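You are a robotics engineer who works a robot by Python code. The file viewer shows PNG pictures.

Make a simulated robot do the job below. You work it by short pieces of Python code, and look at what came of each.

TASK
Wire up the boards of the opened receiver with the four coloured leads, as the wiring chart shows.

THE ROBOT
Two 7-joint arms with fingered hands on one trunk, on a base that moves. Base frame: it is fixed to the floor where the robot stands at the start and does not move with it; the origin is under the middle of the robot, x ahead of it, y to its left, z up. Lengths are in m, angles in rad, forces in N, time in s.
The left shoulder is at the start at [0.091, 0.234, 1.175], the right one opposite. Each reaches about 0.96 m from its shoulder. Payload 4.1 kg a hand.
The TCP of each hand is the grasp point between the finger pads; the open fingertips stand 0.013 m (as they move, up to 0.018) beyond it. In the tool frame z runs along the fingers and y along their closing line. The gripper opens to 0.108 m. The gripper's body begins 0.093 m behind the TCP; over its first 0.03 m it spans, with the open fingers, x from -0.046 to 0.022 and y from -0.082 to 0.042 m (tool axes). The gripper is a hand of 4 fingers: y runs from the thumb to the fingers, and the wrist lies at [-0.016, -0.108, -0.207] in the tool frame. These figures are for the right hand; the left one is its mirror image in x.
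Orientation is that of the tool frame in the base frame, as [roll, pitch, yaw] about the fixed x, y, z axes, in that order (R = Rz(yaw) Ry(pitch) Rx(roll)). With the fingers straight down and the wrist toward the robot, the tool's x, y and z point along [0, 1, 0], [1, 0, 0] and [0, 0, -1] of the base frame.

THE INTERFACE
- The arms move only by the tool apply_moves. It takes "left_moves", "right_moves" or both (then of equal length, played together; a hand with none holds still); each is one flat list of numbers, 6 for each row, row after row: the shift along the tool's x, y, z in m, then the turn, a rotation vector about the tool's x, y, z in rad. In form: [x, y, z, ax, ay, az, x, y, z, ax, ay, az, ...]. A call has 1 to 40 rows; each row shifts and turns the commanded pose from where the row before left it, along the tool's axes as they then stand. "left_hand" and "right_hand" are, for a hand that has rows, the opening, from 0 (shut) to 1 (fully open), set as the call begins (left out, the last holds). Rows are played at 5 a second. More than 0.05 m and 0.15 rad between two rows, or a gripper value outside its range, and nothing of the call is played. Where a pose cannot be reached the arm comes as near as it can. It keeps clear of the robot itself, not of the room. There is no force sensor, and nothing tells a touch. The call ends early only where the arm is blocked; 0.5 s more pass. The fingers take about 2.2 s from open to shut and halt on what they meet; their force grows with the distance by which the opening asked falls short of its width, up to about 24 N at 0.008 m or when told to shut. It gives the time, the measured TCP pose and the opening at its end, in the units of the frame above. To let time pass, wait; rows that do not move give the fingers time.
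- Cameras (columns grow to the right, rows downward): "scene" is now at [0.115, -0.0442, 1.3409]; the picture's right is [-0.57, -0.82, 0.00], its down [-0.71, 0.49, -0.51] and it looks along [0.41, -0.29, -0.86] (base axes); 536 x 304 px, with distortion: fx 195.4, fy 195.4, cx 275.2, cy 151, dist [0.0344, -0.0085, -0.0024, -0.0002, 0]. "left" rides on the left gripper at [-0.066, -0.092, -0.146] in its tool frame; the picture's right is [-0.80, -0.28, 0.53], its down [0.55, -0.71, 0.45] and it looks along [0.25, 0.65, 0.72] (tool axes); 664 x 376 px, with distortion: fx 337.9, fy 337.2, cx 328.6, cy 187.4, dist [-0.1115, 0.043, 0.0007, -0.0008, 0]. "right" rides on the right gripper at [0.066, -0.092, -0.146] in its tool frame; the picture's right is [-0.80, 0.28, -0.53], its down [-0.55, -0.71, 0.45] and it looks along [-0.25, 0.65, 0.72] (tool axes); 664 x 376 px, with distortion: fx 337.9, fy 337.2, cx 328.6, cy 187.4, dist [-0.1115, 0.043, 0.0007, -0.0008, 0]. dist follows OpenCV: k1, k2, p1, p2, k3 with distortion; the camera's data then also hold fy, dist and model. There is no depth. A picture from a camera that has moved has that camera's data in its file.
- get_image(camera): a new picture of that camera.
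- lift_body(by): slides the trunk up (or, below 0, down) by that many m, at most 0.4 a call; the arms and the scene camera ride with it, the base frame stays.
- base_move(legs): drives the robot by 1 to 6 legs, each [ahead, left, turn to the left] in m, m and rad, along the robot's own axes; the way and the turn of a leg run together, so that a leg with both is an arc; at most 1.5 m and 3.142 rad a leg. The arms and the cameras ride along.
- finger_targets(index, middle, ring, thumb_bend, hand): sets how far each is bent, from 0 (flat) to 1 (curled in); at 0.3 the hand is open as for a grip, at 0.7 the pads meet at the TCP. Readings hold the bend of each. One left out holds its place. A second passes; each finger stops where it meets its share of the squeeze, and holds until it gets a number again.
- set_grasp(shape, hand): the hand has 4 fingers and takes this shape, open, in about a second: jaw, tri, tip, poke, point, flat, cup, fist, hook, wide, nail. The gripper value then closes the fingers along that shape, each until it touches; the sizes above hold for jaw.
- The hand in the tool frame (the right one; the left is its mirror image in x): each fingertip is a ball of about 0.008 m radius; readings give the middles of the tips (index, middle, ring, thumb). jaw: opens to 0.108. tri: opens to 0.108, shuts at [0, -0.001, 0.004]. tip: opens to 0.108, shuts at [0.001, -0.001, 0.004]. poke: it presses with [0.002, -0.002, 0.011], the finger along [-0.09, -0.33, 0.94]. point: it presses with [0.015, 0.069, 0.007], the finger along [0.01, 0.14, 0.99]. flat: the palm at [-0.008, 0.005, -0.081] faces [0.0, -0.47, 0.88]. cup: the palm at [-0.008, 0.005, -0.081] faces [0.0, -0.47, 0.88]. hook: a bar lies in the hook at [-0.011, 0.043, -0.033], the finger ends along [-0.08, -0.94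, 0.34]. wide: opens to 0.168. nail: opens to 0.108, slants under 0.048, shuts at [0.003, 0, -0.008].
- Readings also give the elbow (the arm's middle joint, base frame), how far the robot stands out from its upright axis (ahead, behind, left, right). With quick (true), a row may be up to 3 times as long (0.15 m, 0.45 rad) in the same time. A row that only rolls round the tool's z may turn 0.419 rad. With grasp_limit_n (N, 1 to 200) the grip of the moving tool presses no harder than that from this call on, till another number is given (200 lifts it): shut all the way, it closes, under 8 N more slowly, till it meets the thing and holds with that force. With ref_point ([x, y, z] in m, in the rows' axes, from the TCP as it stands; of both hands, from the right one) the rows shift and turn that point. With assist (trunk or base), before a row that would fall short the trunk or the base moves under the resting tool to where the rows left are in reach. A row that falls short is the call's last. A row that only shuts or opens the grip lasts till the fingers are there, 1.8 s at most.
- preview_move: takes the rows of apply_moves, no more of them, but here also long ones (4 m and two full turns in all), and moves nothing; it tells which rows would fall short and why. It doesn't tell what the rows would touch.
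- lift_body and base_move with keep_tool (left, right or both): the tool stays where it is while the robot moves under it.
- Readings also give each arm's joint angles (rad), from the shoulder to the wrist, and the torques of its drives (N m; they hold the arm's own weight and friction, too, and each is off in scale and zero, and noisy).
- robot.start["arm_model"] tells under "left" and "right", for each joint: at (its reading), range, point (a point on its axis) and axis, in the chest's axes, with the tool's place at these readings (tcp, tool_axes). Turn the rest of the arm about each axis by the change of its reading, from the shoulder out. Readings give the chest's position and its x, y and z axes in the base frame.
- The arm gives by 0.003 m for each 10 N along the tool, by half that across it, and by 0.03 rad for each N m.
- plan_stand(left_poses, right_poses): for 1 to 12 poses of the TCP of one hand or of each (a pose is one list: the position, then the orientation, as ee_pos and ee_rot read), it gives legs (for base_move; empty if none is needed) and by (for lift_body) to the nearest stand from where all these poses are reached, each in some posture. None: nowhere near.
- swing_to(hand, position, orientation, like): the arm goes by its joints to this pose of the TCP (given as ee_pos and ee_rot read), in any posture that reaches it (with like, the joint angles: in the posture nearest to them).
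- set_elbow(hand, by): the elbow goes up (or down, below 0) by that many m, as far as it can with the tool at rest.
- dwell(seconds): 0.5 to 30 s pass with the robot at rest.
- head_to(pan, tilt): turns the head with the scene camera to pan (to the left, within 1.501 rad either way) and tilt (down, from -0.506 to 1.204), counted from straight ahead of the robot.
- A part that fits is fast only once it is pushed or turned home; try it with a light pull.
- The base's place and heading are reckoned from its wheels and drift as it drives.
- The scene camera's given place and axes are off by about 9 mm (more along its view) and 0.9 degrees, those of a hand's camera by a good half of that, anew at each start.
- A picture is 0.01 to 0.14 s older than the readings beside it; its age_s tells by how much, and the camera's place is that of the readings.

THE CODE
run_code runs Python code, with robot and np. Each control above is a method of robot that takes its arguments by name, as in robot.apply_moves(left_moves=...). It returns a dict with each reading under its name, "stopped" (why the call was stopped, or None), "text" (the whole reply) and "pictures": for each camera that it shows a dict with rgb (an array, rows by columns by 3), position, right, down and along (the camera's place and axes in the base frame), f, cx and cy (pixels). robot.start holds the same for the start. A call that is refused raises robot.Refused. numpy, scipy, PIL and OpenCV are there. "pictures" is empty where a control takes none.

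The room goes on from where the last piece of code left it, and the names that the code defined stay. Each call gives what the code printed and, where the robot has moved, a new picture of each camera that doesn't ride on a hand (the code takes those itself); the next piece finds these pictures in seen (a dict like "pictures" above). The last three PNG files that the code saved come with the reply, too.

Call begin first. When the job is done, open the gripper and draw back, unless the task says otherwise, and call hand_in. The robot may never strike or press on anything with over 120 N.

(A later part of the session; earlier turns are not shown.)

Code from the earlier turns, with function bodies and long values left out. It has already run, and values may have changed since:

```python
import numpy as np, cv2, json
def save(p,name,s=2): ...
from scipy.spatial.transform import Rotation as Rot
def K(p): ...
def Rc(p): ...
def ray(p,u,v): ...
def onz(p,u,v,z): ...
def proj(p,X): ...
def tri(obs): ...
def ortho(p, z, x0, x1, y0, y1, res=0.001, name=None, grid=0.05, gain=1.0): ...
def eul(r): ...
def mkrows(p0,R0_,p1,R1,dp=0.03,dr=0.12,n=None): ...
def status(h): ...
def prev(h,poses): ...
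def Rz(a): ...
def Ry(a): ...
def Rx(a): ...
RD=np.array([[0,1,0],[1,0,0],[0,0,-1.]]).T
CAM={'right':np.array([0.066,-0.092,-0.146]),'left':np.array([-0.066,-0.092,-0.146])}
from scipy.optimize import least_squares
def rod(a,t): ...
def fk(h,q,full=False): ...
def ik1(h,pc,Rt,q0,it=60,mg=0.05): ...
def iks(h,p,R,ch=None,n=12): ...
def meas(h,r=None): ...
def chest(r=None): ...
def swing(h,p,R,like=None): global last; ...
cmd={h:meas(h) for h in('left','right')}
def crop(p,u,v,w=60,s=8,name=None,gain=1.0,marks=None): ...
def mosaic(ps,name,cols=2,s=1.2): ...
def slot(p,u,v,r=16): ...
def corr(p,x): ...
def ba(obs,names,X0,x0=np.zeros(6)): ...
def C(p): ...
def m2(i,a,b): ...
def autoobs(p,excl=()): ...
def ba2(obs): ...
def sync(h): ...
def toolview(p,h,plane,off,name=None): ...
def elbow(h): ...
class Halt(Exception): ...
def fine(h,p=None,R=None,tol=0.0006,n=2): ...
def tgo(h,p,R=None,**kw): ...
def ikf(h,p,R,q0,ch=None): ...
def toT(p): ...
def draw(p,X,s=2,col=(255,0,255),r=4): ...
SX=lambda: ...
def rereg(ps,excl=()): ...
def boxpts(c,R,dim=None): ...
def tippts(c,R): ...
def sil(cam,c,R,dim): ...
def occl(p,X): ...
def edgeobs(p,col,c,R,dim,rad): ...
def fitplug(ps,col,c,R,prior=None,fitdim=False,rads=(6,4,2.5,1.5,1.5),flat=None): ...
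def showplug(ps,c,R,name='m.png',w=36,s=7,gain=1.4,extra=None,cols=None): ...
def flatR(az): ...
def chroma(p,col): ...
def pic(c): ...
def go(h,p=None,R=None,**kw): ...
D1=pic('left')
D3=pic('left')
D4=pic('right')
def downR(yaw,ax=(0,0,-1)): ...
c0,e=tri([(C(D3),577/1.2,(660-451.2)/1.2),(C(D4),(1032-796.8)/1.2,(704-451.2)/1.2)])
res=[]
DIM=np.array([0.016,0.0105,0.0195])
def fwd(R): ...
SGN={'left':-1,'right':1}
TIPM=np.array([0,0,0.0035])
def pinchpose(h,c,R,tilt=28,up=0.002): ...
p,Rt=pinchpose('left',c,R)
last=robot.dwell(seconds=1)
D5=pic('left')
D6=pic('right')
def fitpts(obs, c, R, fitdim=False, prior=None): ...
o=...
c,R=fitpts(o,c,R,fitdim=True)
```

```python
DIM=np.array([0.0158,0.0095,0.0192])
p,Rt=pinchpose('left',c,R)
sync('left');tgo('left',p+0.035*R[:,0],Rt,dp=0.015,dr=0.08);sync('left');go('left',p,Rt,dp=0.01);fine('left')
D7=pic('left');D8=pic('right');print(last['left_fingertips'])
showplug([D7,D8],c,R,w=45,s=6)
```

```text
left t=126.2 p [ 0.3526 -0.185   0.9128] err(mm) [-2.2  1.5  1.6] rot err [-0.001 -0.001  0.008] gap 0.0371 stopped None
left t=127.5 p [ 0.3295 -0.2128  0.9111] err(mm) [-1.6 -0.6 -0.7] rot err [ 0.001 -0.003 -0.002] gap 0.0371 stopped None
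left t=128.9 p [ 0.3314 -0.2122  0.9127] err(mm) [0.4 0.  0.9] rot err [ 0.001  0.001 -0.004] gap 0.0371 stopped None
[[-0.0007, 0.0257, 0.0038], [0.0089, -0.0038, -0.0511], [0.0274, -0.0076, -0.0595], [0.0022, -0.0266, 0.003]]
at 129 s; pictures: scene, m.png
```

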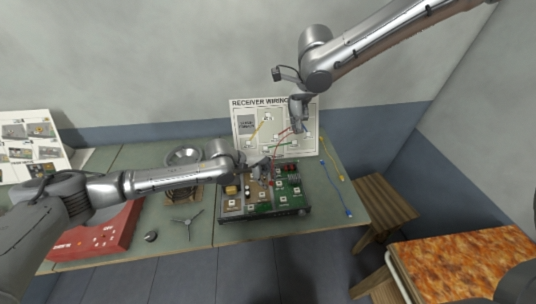

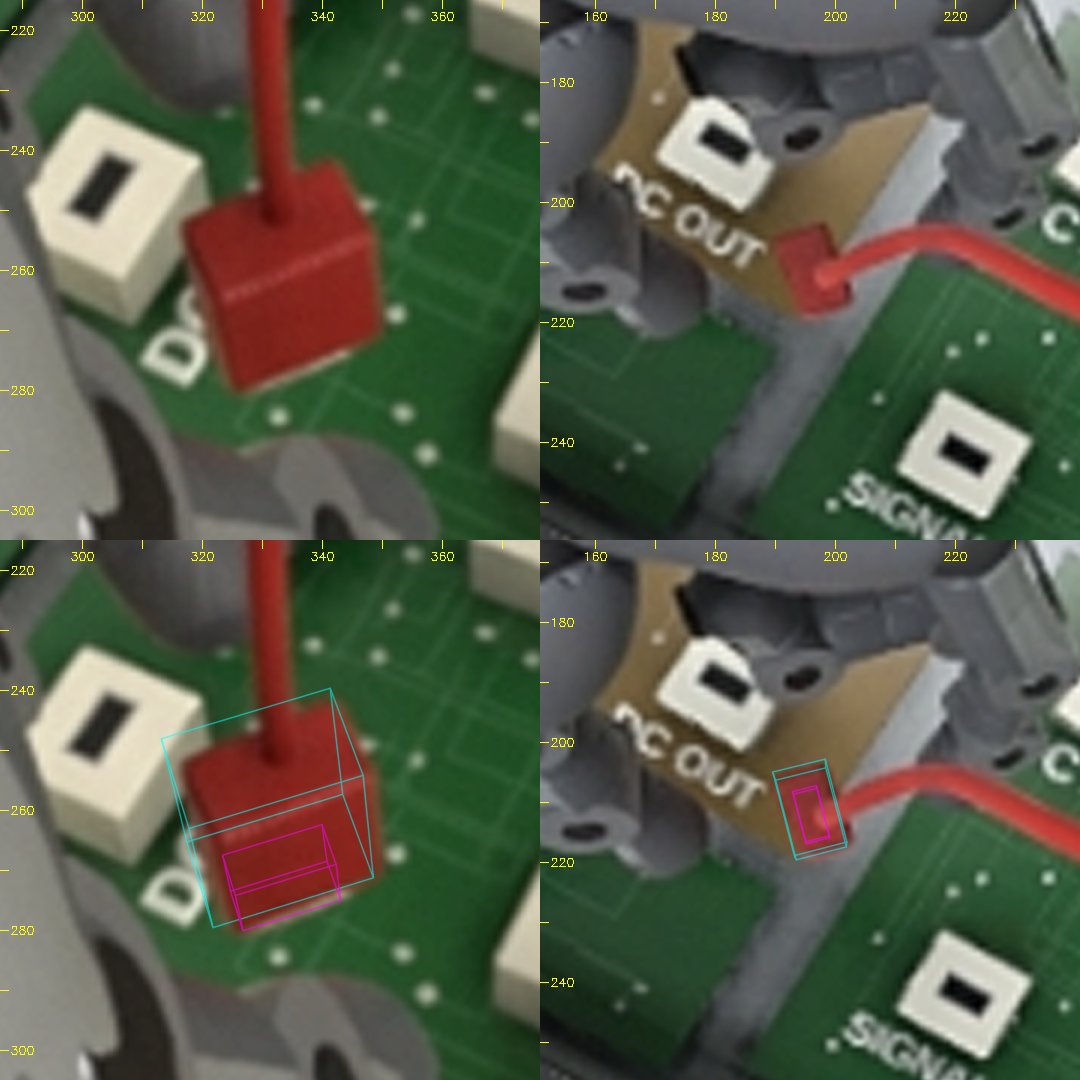

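```python
go('left',p-0.0015*R[:,0]-[0,0,0.0005],Rt)
go('left',grip=0.0,grasp_limit_n=5);go('left',grip=0.0);print(last['left_fingertips'])
D9=pic('left')
go('left',grip=0.0,grasp_limit_n=16);last=robot.dwell(seconds=0.6);print(last['left_fingertips'],last['left_finger_gap'])
D10=pic('left');D11=pic('right')
showplug([D9,D10,D11],c,R,w=40,s=6)
```

```text
left t=130.5 p [ 0.3292 -0.212   0.9113] err(mm) [-0.8  1.3 -0. ] rot err [ 0.001  0.001 -0.004] gap 0.0371 stopped None
left t=132.2 p [ 0.3292 -0.2119  0.9113] err(mm) [-0.8  1.4 -0. ] rot err [ 0.001  0.001 -0.004] gap 0.0035 stopped None
left t=132.9 p [ 0.3292 -0.2119  0.9113] err(mm) [-0.8  1.4 -0. ] rot err [ 0.001  0.001 -0.004] gap 0.0014 stopped None
[[-0.0012, 0.0084, 0.0055], [0.0082, -0.0041, -0.0599], [0.0274, -0.0073, -0.0673], [0.0001, -0.0144, 0.0046]]
left t=133.6 p [ 0.3292 -0.2119  0.9113] err(mm) [-0.8  1.4 -0. ] rot err [ 0.001  0.001 -0.004] gap 0.0009 stopped None
[[-0.0013, 0.0073, 0.0053], [0.0085, -0.0016, -0.0631], [0.0277, -0.0049, -0.0703], [0.0, -0.0133, 0.0031]] 0.0007
at 134 s; pictures: scene, m.png
```

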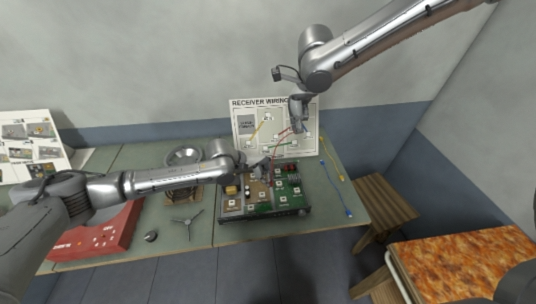

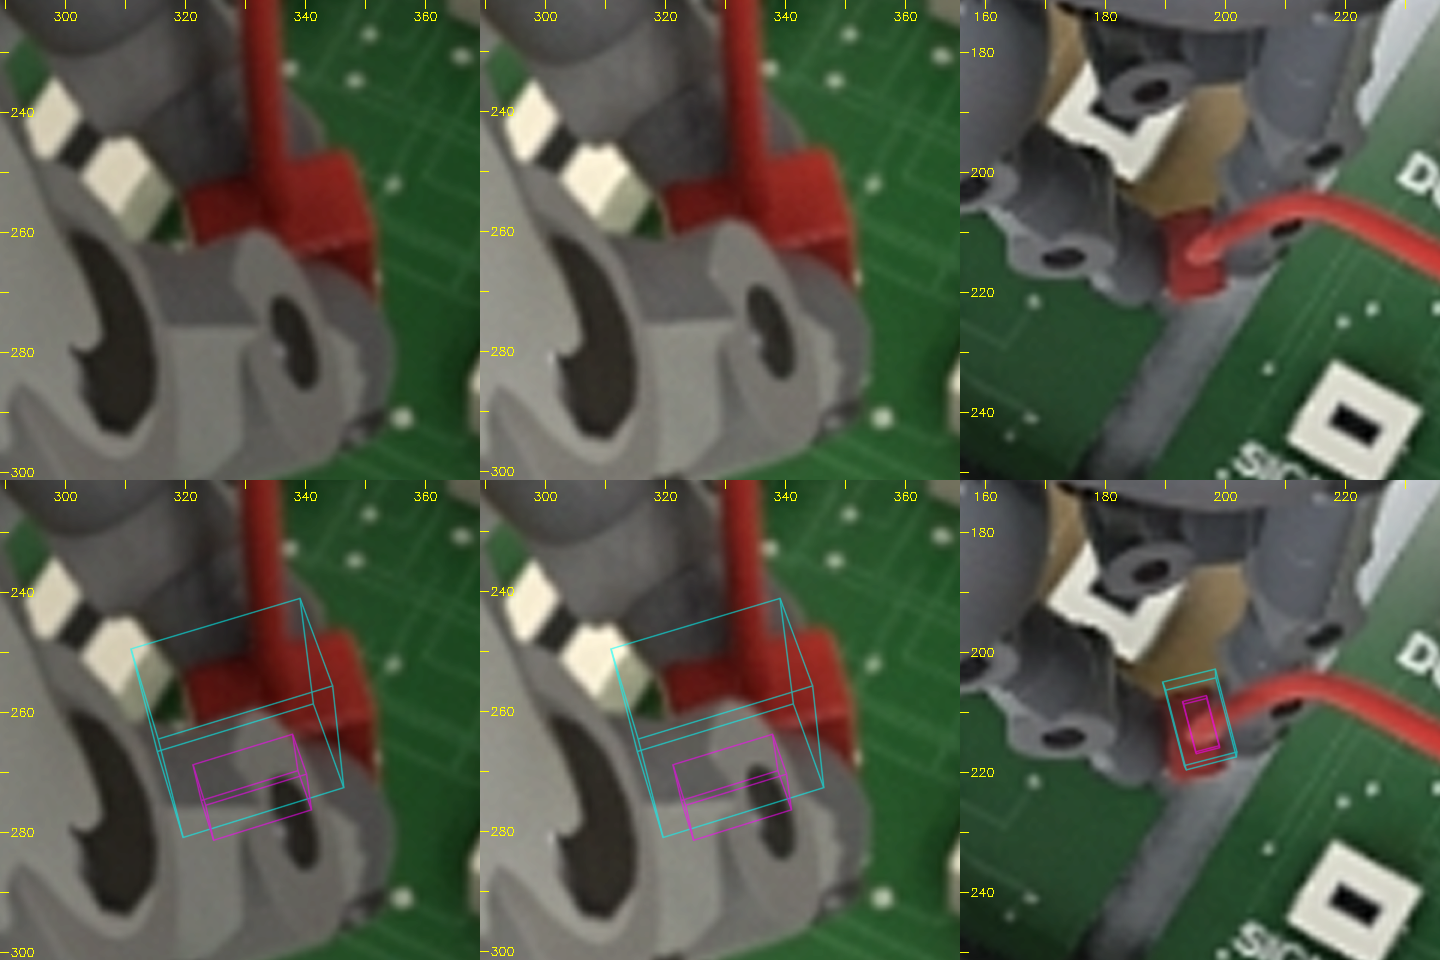

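```python
def go2(pl,Rl,pr,Rr,dp=0.015,dr=0.08,chunk=6,check=True):
    global last
    T={'left':(np.array(pl,float),Rl),'right':(np.array(pr,float),Rr)}
    if check:
        for h in T:
            t=prev(h,[T[h]])['text']
            if 'every row' not in t and 'at its end' in t: raise Halt('NOT MOVED: '+t.split('\n')[0])
    n=max(len(mkrows(*cmd[h],*T[h],dp,dr)) for h in T)
    rows={h:mkrows(*cmd[h],*T[h],n=n) for h in T}
    for i in range(0,n,chunk):
        last=robot.apply_moves(**{h+'_moves':[float(x) for r in rows[h][i:i+chunk] for x in r] for h in T})
        if last['stopped'] or 'out of reach' in last['text'] or min(elbow(h)[2] for h in T)<1.02:
            sync('left');sync('right');raise Halt(str(last['stopped'])+str([l for l in last['text'].split('\n') if 'out of reach' in l or 'elbow' in l]))
    for h in T: cmd[h]=T[h];status(h)
sync('left');sync('right')
go2([0.34,-0.17,0.96],Rz(-20)@Rx(-25)@RD,[0.34,-0.33,1.04],Rx(15)@Ry(10)@RD)
go2([0.34,-0.15,1.04],Rx(-15)@RD,[0.34,-0.32,0.95],Rx(45)@RD)
print(last['right_joint angles'],elbow('right'),last['left_joint angles'],elbow('left'))
E1=pic('left');E2=pic('right');mosaic([E1,E2],'m.png')
```

```text
left t=138.5 p [ 0.3389 -0.1711  0.9597] err(mm) [-1.1 -1.1 -0.3] rot err [-0.002 -0.001  0.006] gap 0.0007 stopped None
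right t=138.5 p [ 0.3416 -0.3308  1.039 ] err(mm) [ 1.6 -0.8 -1. ] rot err [-0.009 -0.001  0.003] gap 0.0107 stopped None
left t=141.8 p [ 0.3407 -0.1533  1.0411] err(mm) [ 0.7 -3.3  1.1] rot err [-0.003  0.001  0.005] gap 0.0007 stopped None
right t=141.8 p [ 0.3383 -0.3208  0.949 ] err(mm) [-1.7 -0.8 -1. ] rot err [-0.007 -0.     0.004] gap 0.0121 stopped None
[0.707, 1.173, -1.386, 1.955, -0.11, -0.283, 2.32] [ 0.0279 -0.7189  1.2132] [0.925, 0.656, -1.121, 2.19, 0.487, -1.51, 1.641] [0.1536 0.2411 1.1564]
at 142 s; pictures: scene, m.png
```

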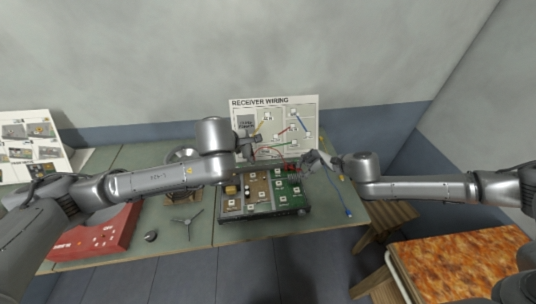

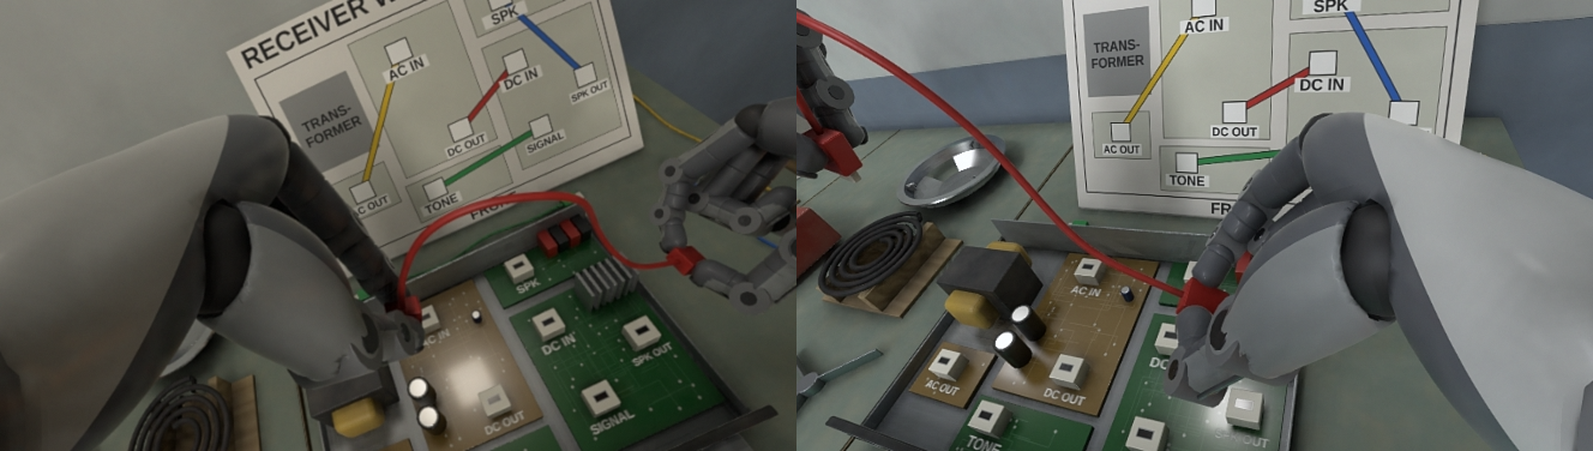

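```python
go('right',[0.34,-0.29,0.925],Rx(50)@RD,dp=0.015)
go('right',grip=0.4);go('right',grip=0.4)
tgo('right',[0.33,-0.36,0.95],Rx(35)@RD,dp=0.02)
last=robot.set_grasp(shape='tip',hand='right');go('right',grip=0.35)
last=robot.dwell(seconds=3)
E3=pic('left');E4=pic('right');mosaic([E3,E4],'m.png')
```

```text
right t=142.9 p [ 0.342  -0.2889  0.9255] err(mm) [2.  1.1 0.5] rot err [-0.006 -0.001 -0.   ] gap 0.0121 stopped None
right t=144.8 p [ 0.3418 -0.2891  0.9254] err(mm) [1.8 0.9 0.4] rot err [-0.006 -0.001 -0.   ] gap 0.0418 stopped None
right t=145.5 p [ 0.3418 -0.2891  0.9254] err(mm) [1.8 0.9 0.4] rot err [-0.006 -0.001 -0.   ] gap 0.0416 stopped None
right t=147.5 p [ 0.3291 -0.36    0.951 ] err(mm) [-0.9 -0.   1. ] rot err [-0.003  0.005 -0.002] gap 0.0416 stopped None
right t=150.5 p [ 0.3288 -0.3602  0.9511] err(mm) [-1.2 -0.2  1.1] rot err [-0.003  0.005 -0.002] gap 0.0372 stopped None
at 154 s; pictures: scene, m.png
```

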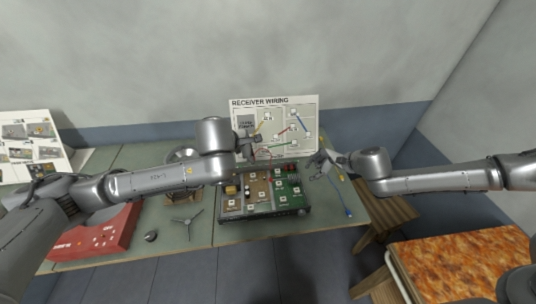

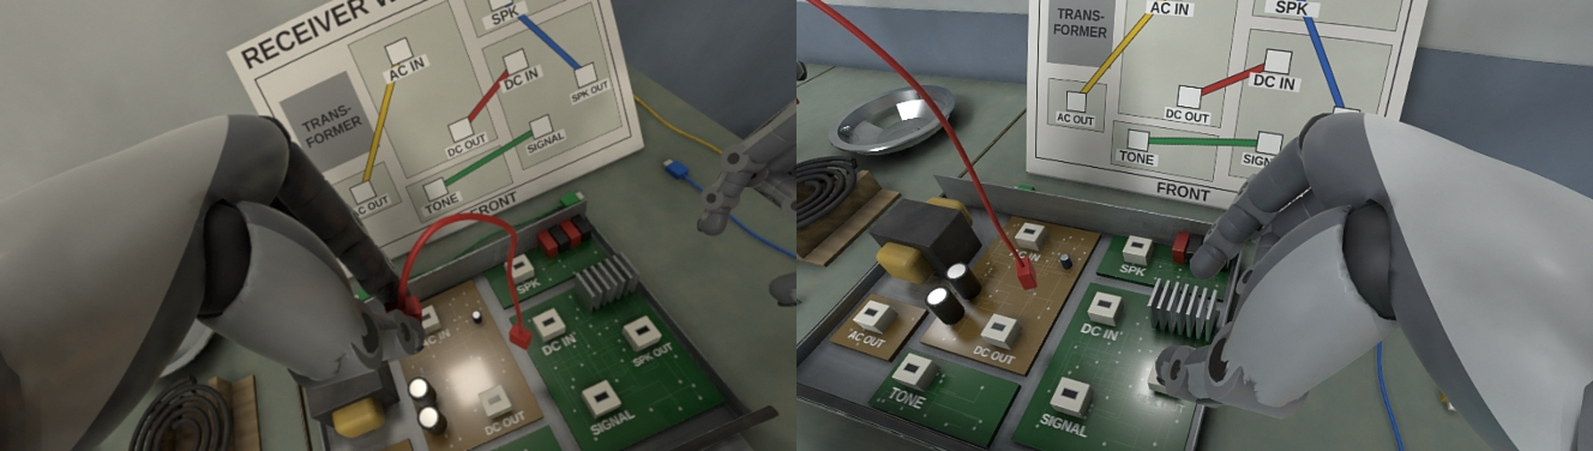

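```python
import io,contextlib
def iou(ps,col,c,R,thr=None):
    out=[]
    for p in ps:
        cam=C(p);uv=proj(cam,boxpts(c,R));u,v=uv.mean(0);w=int(np.ptp(uv,axis=0).max()*0.5+6);S=4
        M=np.array([[S,0,-(u-w)*S],[0,S,-(v-w)*S]],float);ch=cv2.warpAffine(chroma(p,col).astype('f'),M,(2*w*S,2*w*S))
        m=np.zeros(ch.shape,'uint8');cv2.fillConvexPoly(m,cv2.convexHull(np.round((uv-[u-w,v-w])*S).astype('int32')),1);m=m>0
        ins=np.median(ch[m]);o=np.median(ch[~m]);k=ch>(ins+max(o,0))/2
        out.append((k&m).sum()/max(1,(k|m).sum()))
    return np.array(out)
def fithang(ps,col,c0,yaws=range(-75,100,30),sig=0.04,ax=(0,0,-1)):
    ax=np.array(ax,float);ax/=np.linalg.norm(ax);res=[]
    for yaw in yaws:
        with contextlib.redirect_stdout(io.StringIO()):
            c,R=fitplug(ps,col,c0,downR(yaw,ax),prior=lambda c,R:np.r_[[(R[:,2]-ax)/sig]*4].ravel(),rads=(4,3,2,1.5,1.5))
        R=fwd(R);res.append((iou(ps,col,c,R).mean(),c,R))
    res.sort(key=lambda r:-r[0])
    for s_,c,R in res[:4]:print('iou %.3f'%s_,c,'axis',R[:,2],'yaw %.1f'%np.degrees(np.arctan2(R[1,1],R[0,1])))
    return res[0][1:]
def mm(i,a,b):return a/1.2-664*(i%2),b/1.2-376*(i//2)
c0,e=tri([(C(E3),*mm(0,520,339)),(C(E4),*mm(1,1025,274))]);print(c0,e)
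tgo('right',c0+[0,-0.07,0.01],Rx(28)@RD,dp=0.02);last=robot.dwell(seconds=1)
E5=pic('left');E6=pic('right')
c,R=fithang([E4,E5,E6],'red',c0);showplug([E4,E5,E6],c,R,w=28,s=7)
```

```text
[ 0.3662 -0.2178  0.8726] [0.0015, 0.0015]
right t=156.0 p [ 0.3657 -0.2858  0.8804] err(mm) [-0.5  2.  -2.2] rot err [-0.006 -0.001  0.003] gap 0.0374 stopped None
iou 0.777 [ 0.3653 -0.2206  0.8757] axis [ 0.0229  0.0694 -0.9973] yaw -56.0
iou 0.769 [ 0.365  -0.2204  0.8758] axis [ 0.0047  0.1024 -0.9947] yaw -52.9
iou 0.769 [ 0.365  -0.2205  0.8755] axis [ 0.0393  0.0516 -0.9979] yaw -57.8
iou 0.769 [ 0.365  -0.2204  0.8757] axis [ 0.0054  0.1017 -0.9948] yaw -52.8
at 157 s; pictures: scene, m.png
```

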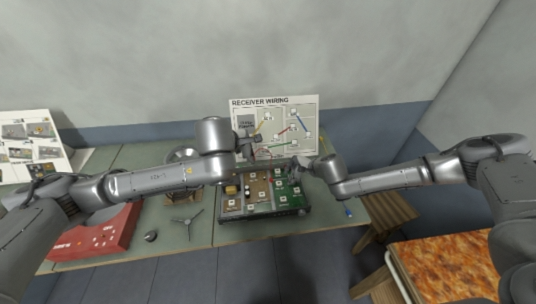

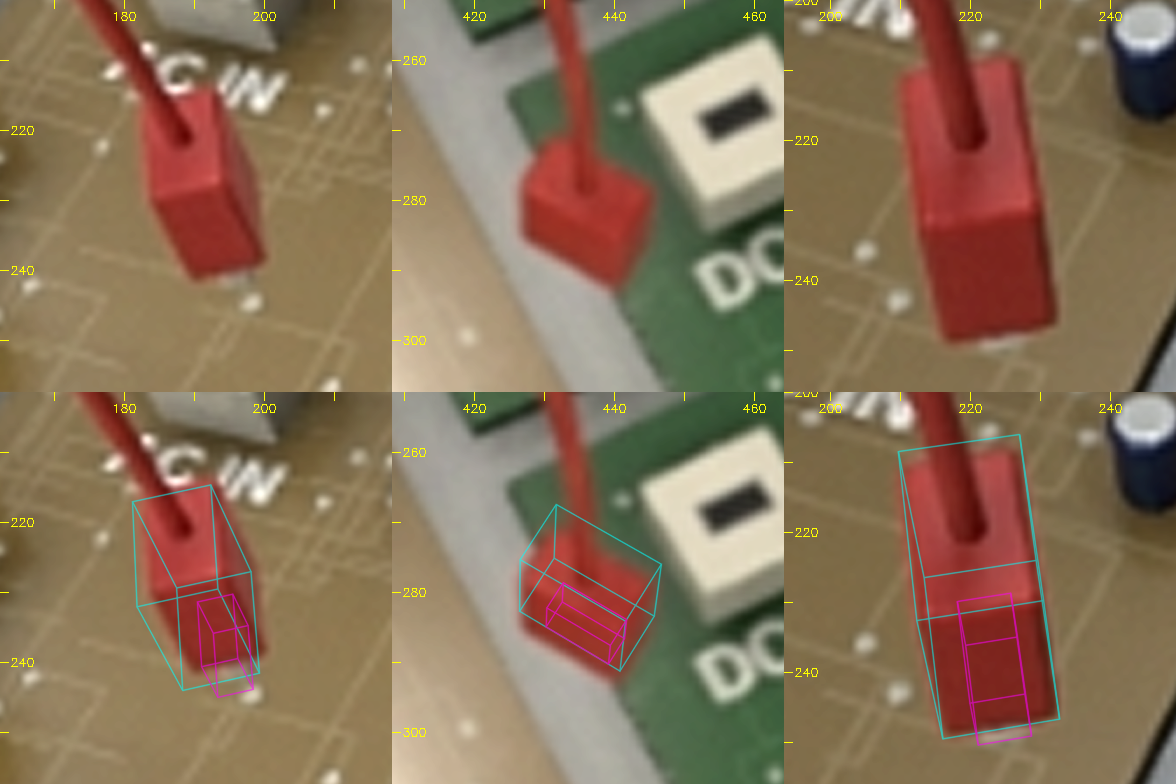

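```python
def tiltR(psi,ang): return Rot.from_rotvec(np.radians(ang)*np.array([-np.sin(np.radians(psi)),np.cos(np.radians(psi)),0])).as_matrix()
Rl=tiltR(-65,25)@downR(-35)@Ry(-28);print(Rl)
print(ikf('left',[0.33,-0.14,1.08],Rl,last['left_joint angles']))
tgo('right',[0.35,-0.31,0.92],Rx(28)@RD,dp=0.02)
tgo('left',[0.33,-0.14,1.08],Rl,dp=0.01,dr=0.05);last=robot.dwell(seconds=3)
E7=pic('left');E8=pic('right');mosaic([E7,E8],'m.png')
```

```text
[[ 0.4401  0.7849 -0.4363]
 [ 0.8656 -0.5    -0.0264]
 [-0.2389 -0.366  -0.8994]]
(0.0, 0.55, array([ 1.27,  0.78, -1.17,  1.96,  1.39, -1.27,  0.99]), array([0.2 , 0.24, 1.29]))
right t=158.1 p [ 0.3482 -0.3084  0.9189] err(mm) [-1.8  1.6 -1.1] rot err [-0.006 -0.002  0.001] gap 0.0374 stopped None
left t=162.4 p [ 0.3287 -0.1435  1.0787] err(mm) [-1.3 -3.5 -1.3] rot err [-0.003  0.004 -0.   ] gap 0.0004 stopped None
at 165 s; pictures: scene, m.png
```

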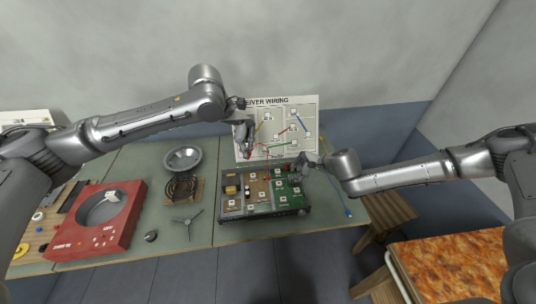

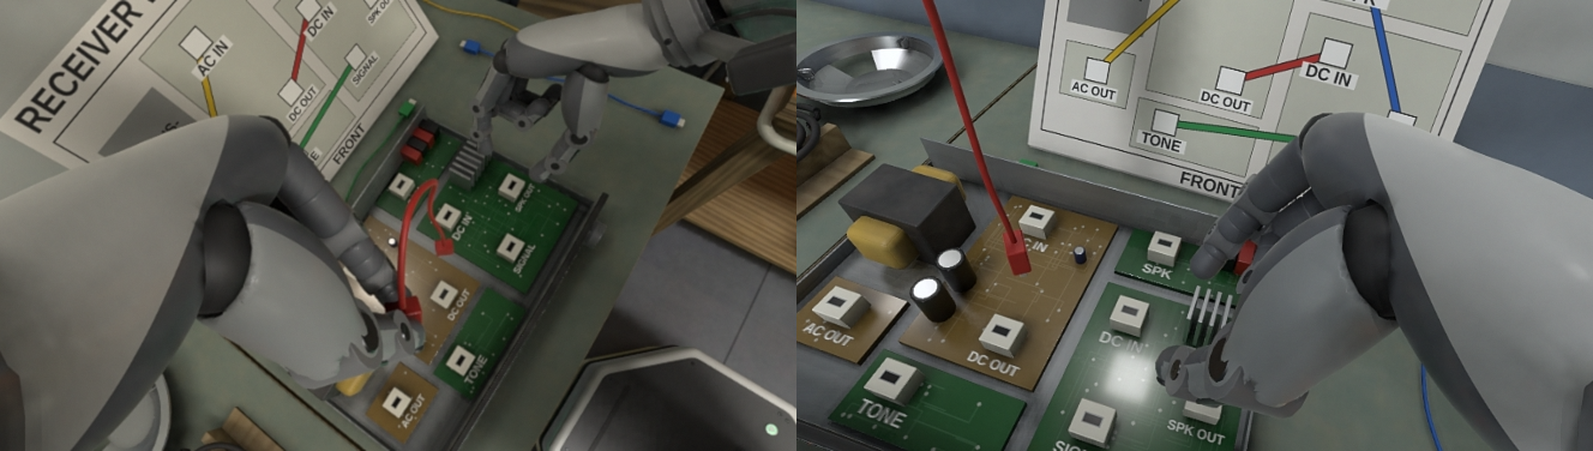

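```python
c0,e=tri([(C(E7),*mm(0,444,246)),(C(E8),*mm(1,1018,257))]);print(c0,e)
c,R=fithang([E7,E8],'red',c0);showplug([E7,E8],c,R,w=24,s=8)
```

```text
[ 0.3587 -0.2097  0.8981] [0.0006, 0.0006]
iou 0.825 [ 0.3584 -0.2093  0.9022] axis [ 0.0018  0.1068 -0.9943] yaw -45.1
iou 0.816 [ 0.3586 -0.2096  0.9022] axis [-0.0037  0.0568 -0.9984] yaw -48.5
iou 0.805 [ 0.3585 -0.2097  0.9027] axis [-0.0504  0.0166 -0.9986] yaw -48.8
iou 0.788 [ 0.3583 -0.2096  0.903 ] axis [-0.1131  0.0217 -0.9933] yaw -44.7
at 165 s; pictures: m.png
```

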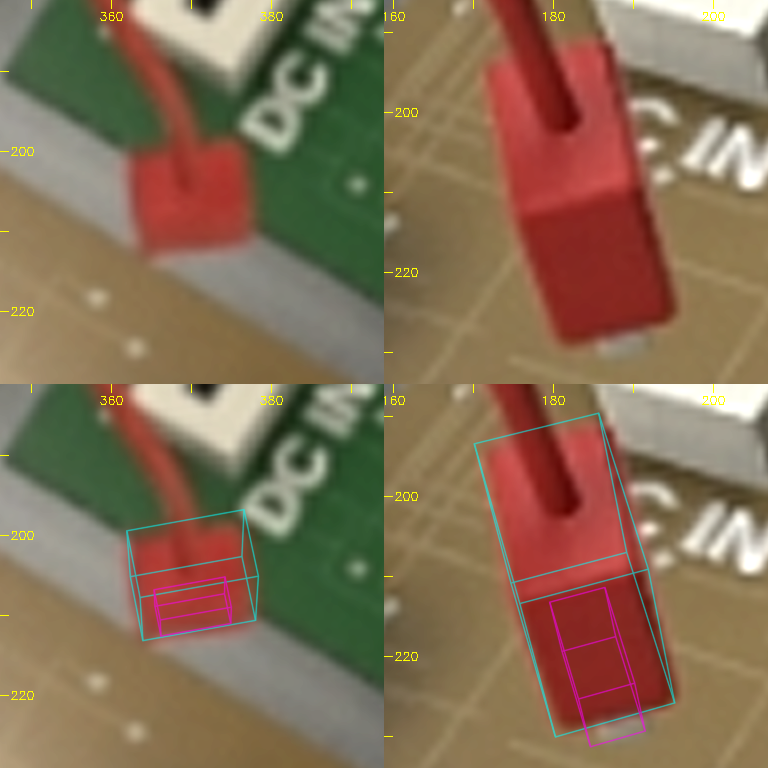

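```python
Rp=downR(-38,(0,0.03,-1))
p,Rt=pinchpose('right',c,Rp,tilt=30);print(p,ikf('right',p,Rt,last['right_joint angles']))
print('cam to left tcp',p+Rt@CAM['right']-meas('left')[0])
sync('right');tgo('right',p-0.04*Rp[:,0],Rt,dp=0.015,dr=0.08);fine('right',n=1);last=robot.dwell(seconds=0.6)
E9=pic('left');E10=pic('right')
c,R=fithang([E8,E9,E10],'red',c,yaws=(-55,-40));showplug([E8,E9,E10],c,R,w=28,s=7);mosaic([E9,E10],'m2.png')
```

```text
[ 0.3573 -0.2109  0.9071] (0.0002, 0.53, array([ 0.54,  0.5 , -1.13,  1.94, -0.1 , -1.48,  2.18]), array([ 0.06, -0.54,  1.03]))
cam to left tcp [-0.0541 -0.0283 -0.011 ]
right t=168.3 p [ 0.3348 -0.2435  0.9075] err(mm) [ 2.  -1.1  1.3] rot err [ 0.003  0.003 -0.001] gap 0.0374 stopped None
right t=169.0 p [ 0.3313 -0.2427  0.9047] err(mm) [-1.4 -0.3 -1.5] rot err [ 0.003  0.002 -0.001] gap 0.0374 stopped None
iou 0.819 [ 0.3585 -0.2097  0.9005] axis [-0.0101  0.0494 -0.9987] yaw -48.9
iou 0.817 [ 0.3586 -0.2096  0.9006] axis [-0.027   0.0365 -0.999 ] yaw -49.1
at 170 s; pictures: scene, m.png, m2.png
```

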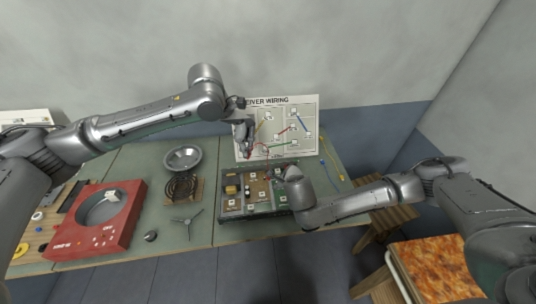

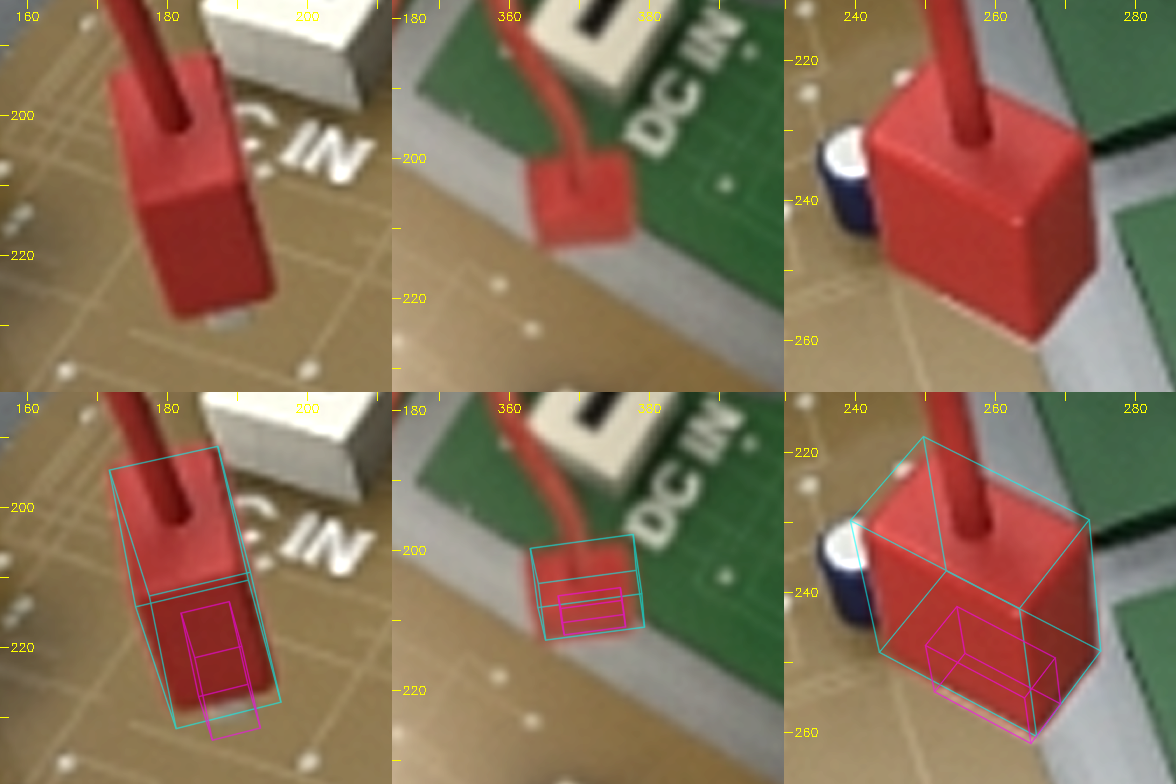

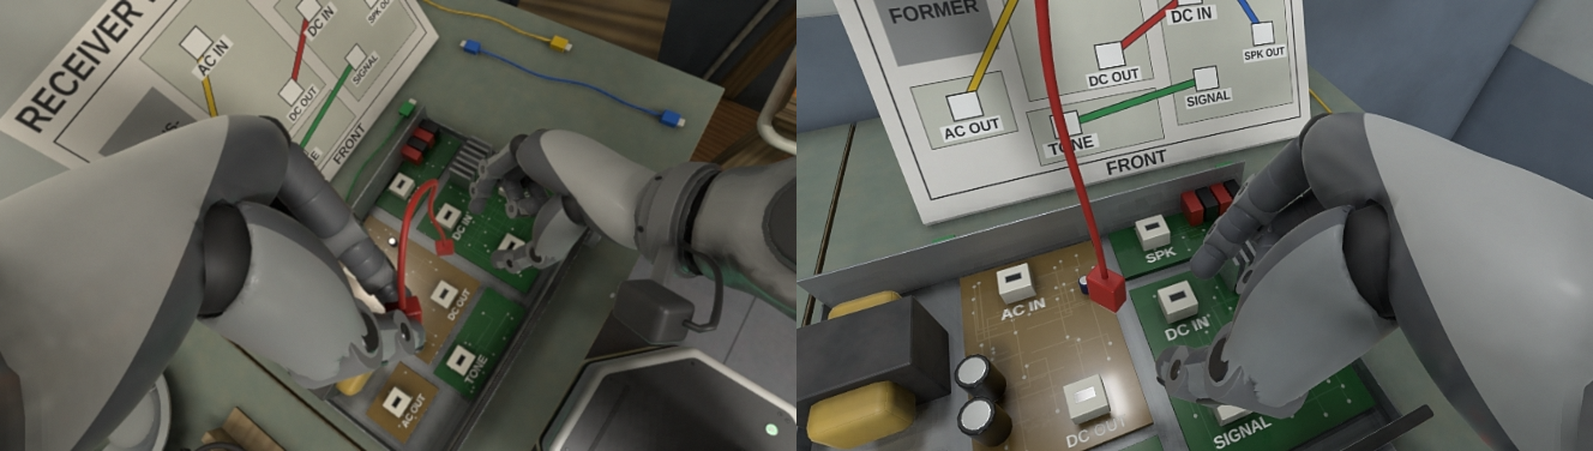

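```python
DIM=np.array([0.0154,0.009,0.0188])
p,Rt=pinchpose('right',c,Rp,tilt=30)
sync('right');go('right',p,Rt,dp=0.01);last=robot.dwell(seconds=0.8)
E11=pic('left');E12=pic('right')
c2,R2=fithang([E11,E12],'red',c,yaws=(-50,),sig=0.06);showplug([E11,E12],c2,R2,w=40,s=6)
def intool(h,c,R):
    P,Rh=meas(h);return Rh.T@(c-P),Rh.T@R
def offs(h,c,R):
    P,Rh=meas(h);t=np.array(last[h+'_fingertips']);m=P+Rh@((t[0]+t[3])/2);return R.T@(m-c)*1000
print('pinch middle in plug frame mm',offs('right',c2,R2))
```

```text
right t=171.1 p [ 0.3597 -0.2119  0.906 ] err(mm) [ 2.2 -0.7  0.5] rot err [-0.009 -0.004 -0.001] gap 0.0374 stopped None
iou 0.809 [ 0.3584 -0.2081  0.9008] axis [-0.0639  0.0433 -0.997 ] yaw -50.1
pinch middle in plug frame mm [-0.79    3.0051 -1.7936]
at 172 s; pictures: scene, m.png
```

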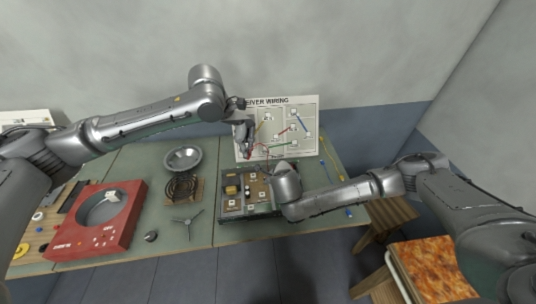

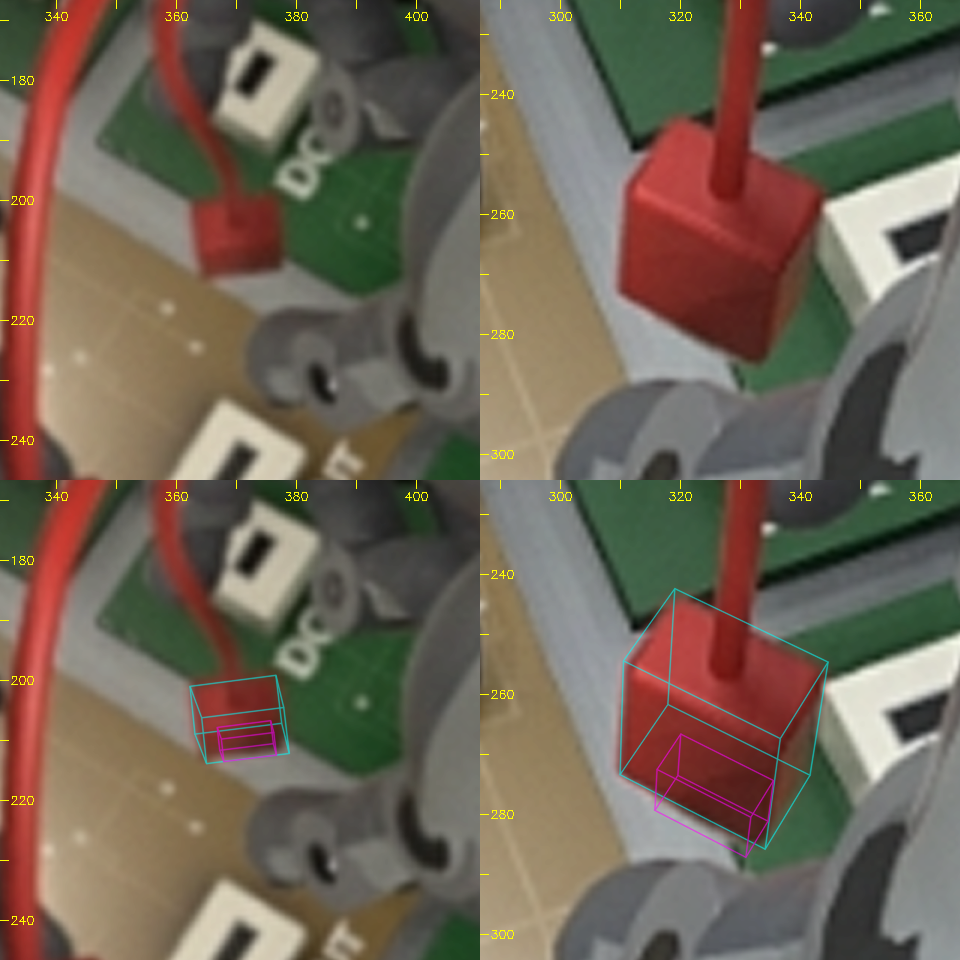

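```python
def pinch(h,f=16):
    go(h,grip=0.0,grasp_limit_n=5,quiet=True);go(h,grip=0.0,quiet=True)
    go(h,grip=0.0,grasp_limit_n=f,quiet=True)
    globals()['last']=robot.dwell(seconds=0.5);t=np.array(last[h+'_fingertips']);print(h,'tips',t[0],t[3],'dist',np.linalg.norm(t[0]-t[3]))
go('right',p+0.001*Rp[:,0]-0.001*Rp[:,1],Rt)
pinch('right');E13=pic('left');E14=pic('right')
sync('left');sync('right')
go2([0.33,-0.13,1.0],Rz(-20)@Rx(-25)@RD,[0.36,-0.25,0.90],Rz(-10)@Rx(30)@RD)
go2([0.346,-0.165,0.90],Rx(-28)@RD,[0.375,-0.275,0.90],Rx(30)@RD)
F1=pic('left');F2=pic('right');mosaic([E13,E14,F1,F2],'m.png')
```

```text
right t=172.6 p [ 0.359  -0.2094  0.9064] err(mm) [1.7 0.4 0.8] rot err [-0.008 -0.005 -0.001] gap 0.0374 stopped None
right tips [0.0021 0.0029 0.0038] [ 0.0014 -0.0092  0.003 ] dist 0.012146604463799749
left t=178.6 p [ 0.3321 -0.1288  1.0012] err(mm) [2.1 1.2 1.2] rot err [ 0.001 -0.003  0.002] gap 0.0013 stopped None
right t=178.6 p [ 0.3606 -0.2482  0.9014] err(mm) [0.6 1.8 1.4] rot err [ 0.004  0.003 -0.003] gap 0.0011 stopped None
left t=181.2 p [ 0.3487 -0.1653  0.9025] err(mm) [ 2.7 -0.3  2.5] rot err [-0.001  0.003 -0.003] gap 0.0013 stopped None
right t=181.2 p [ 0.3741 -0.2755  0.9   ] err(mm) [-0.9 -0.5  0. ] rot err [ 0.004  0.001 -0.001] gap 0.0008 stopped None
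at 181 s; pictures: scene, m.png
```

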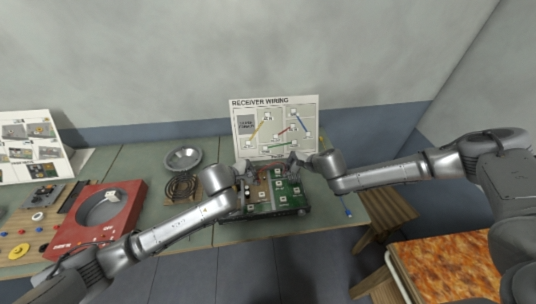

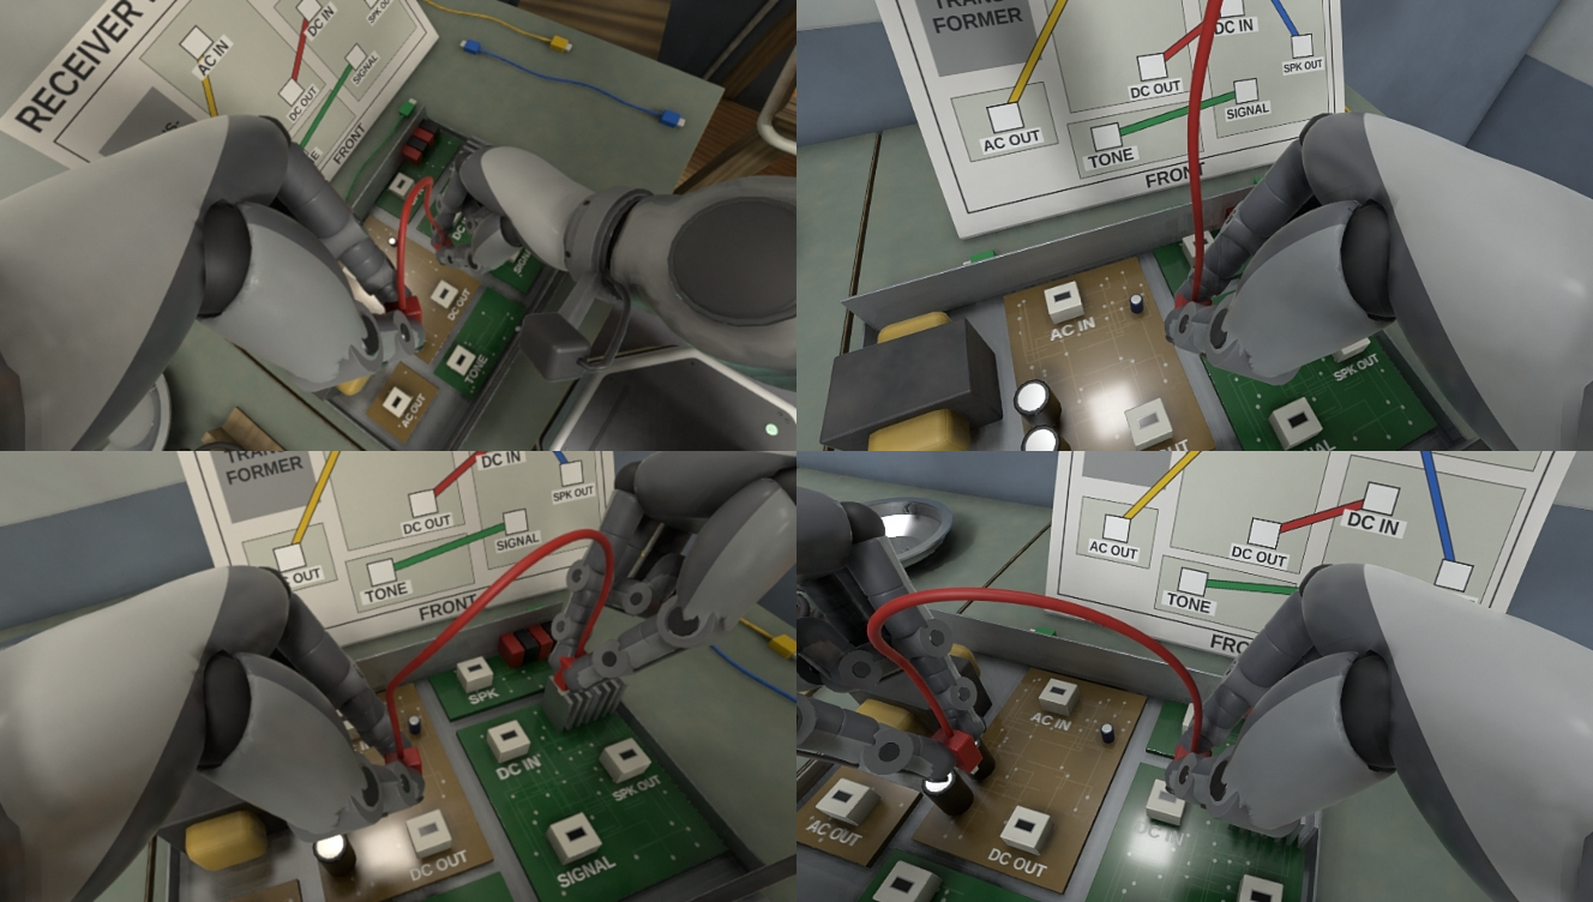

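```python
print(last['left_fingertips'],last['right_fingertips'])
def zoomtcp(p,h,w=36,s=8,gain=1.5):
    P,Rh=p['hands'][h];u,v=proj(C(p),P+Rh@TIPM)[0]
    m=proj(C(p),P+p['tips'][h][[0,3]]@Rh.T)
    return crop(p,u,v,w,s,gain=gain,marks=m)
mosaic([zoomtcp(F1,'right'),zoomtcp(F2,'right'),zoomtcp(F2,'left'),zoomtcp(F1,'left')],'m.png',2,1)
```

```text
[[-0.0013, 0.0073, 0.0053], [0.0085, -0.0016, -0.0631], [0.0277, -0.0049, -0.0703], [0.0, -0.0133, 0.0031]] [[0.0021, 0.0029, 0.0038], [-0.0089, -0.0012, -0.0635], [-0.0275, -0.0043, -0.0708], [0.0016, -0.0086, 0.0025]]
at 181 s; pictures: m.png
```

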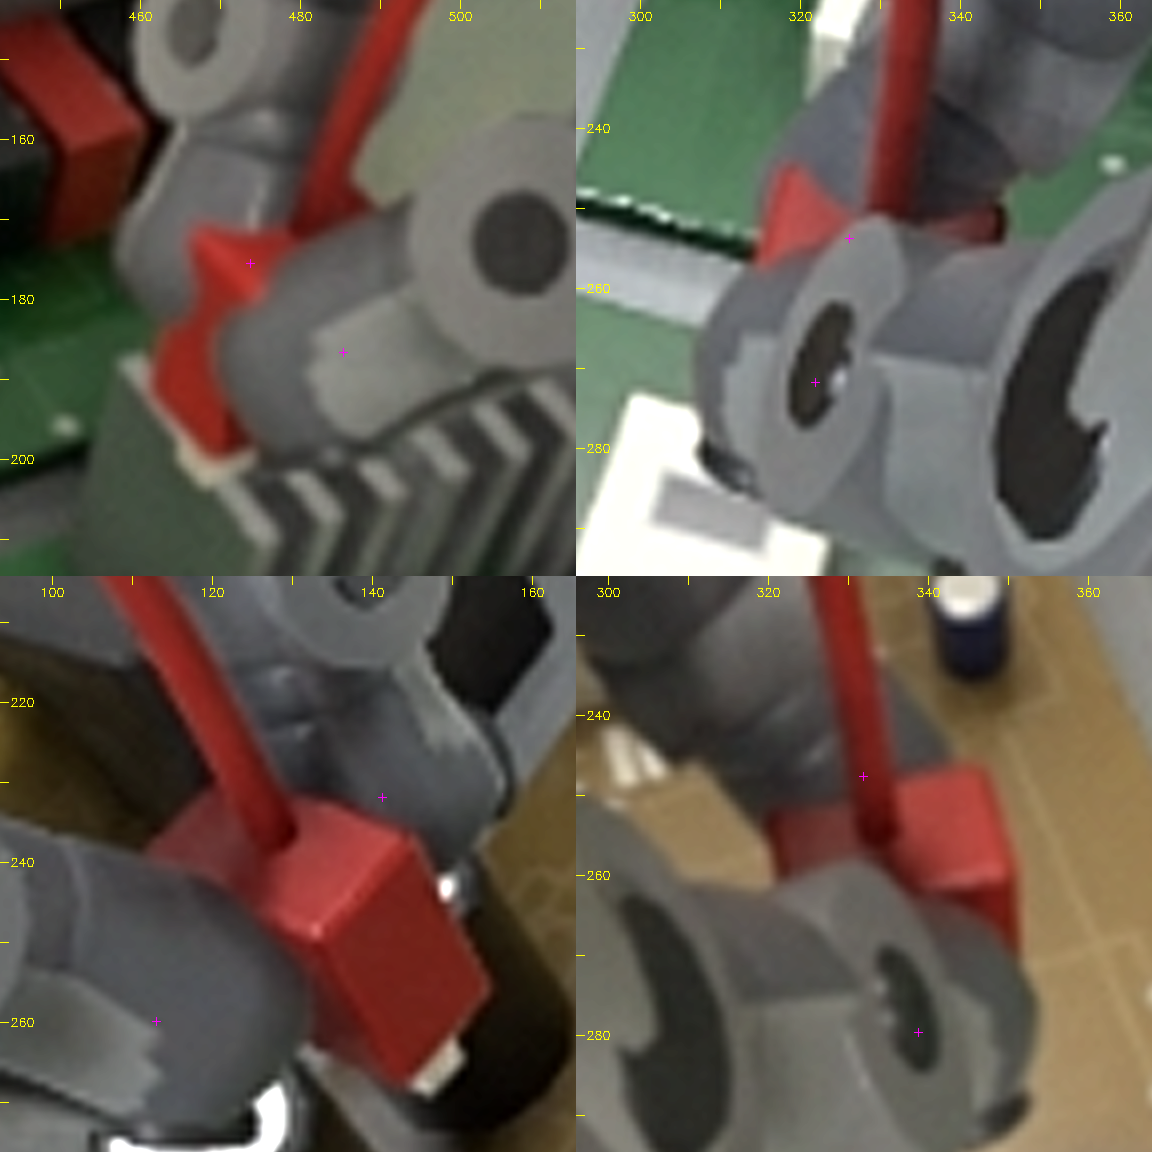

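```python
def tips(h):
    t=np.array(last[h+'_fingertips']);print(h,'tips',t[0],t[3],'dist %.4f'%np.linalg.norm(t[0]-t[3]),'gap',last[h+'_finger_gap'])
go('right',grip=0.035,grasp_limit_n=10,quiet=True);tips('right');last=robot.dwell(seconds=1.5);tips('right');tips('left')
F1=pic('left');F2=pic('right')
mosaic([zoomtcp(F1,'right'),zoomtcp(F2,'right'),zoomtcp(F2,'left'),zoomtcp(F1,'left')],'m.png',2,1)
```

```text
right tips [0.0006 0.0104 0.005 ] [ 0.0015 -0.0104  0.0029] dist 0.0209 gap 0.0027
right tips [0.0006 0.0104 0.005 ] [ 0.0015 -0.0104  0.0029] dist 0.0209 gap 0.0027
left tips [-0.0013  0.0073  0.0053] [ 0.     -0.0133  0.0031] dist 0.0208 gap 0.0017
at 184 s; pictures: scene, m.png
```

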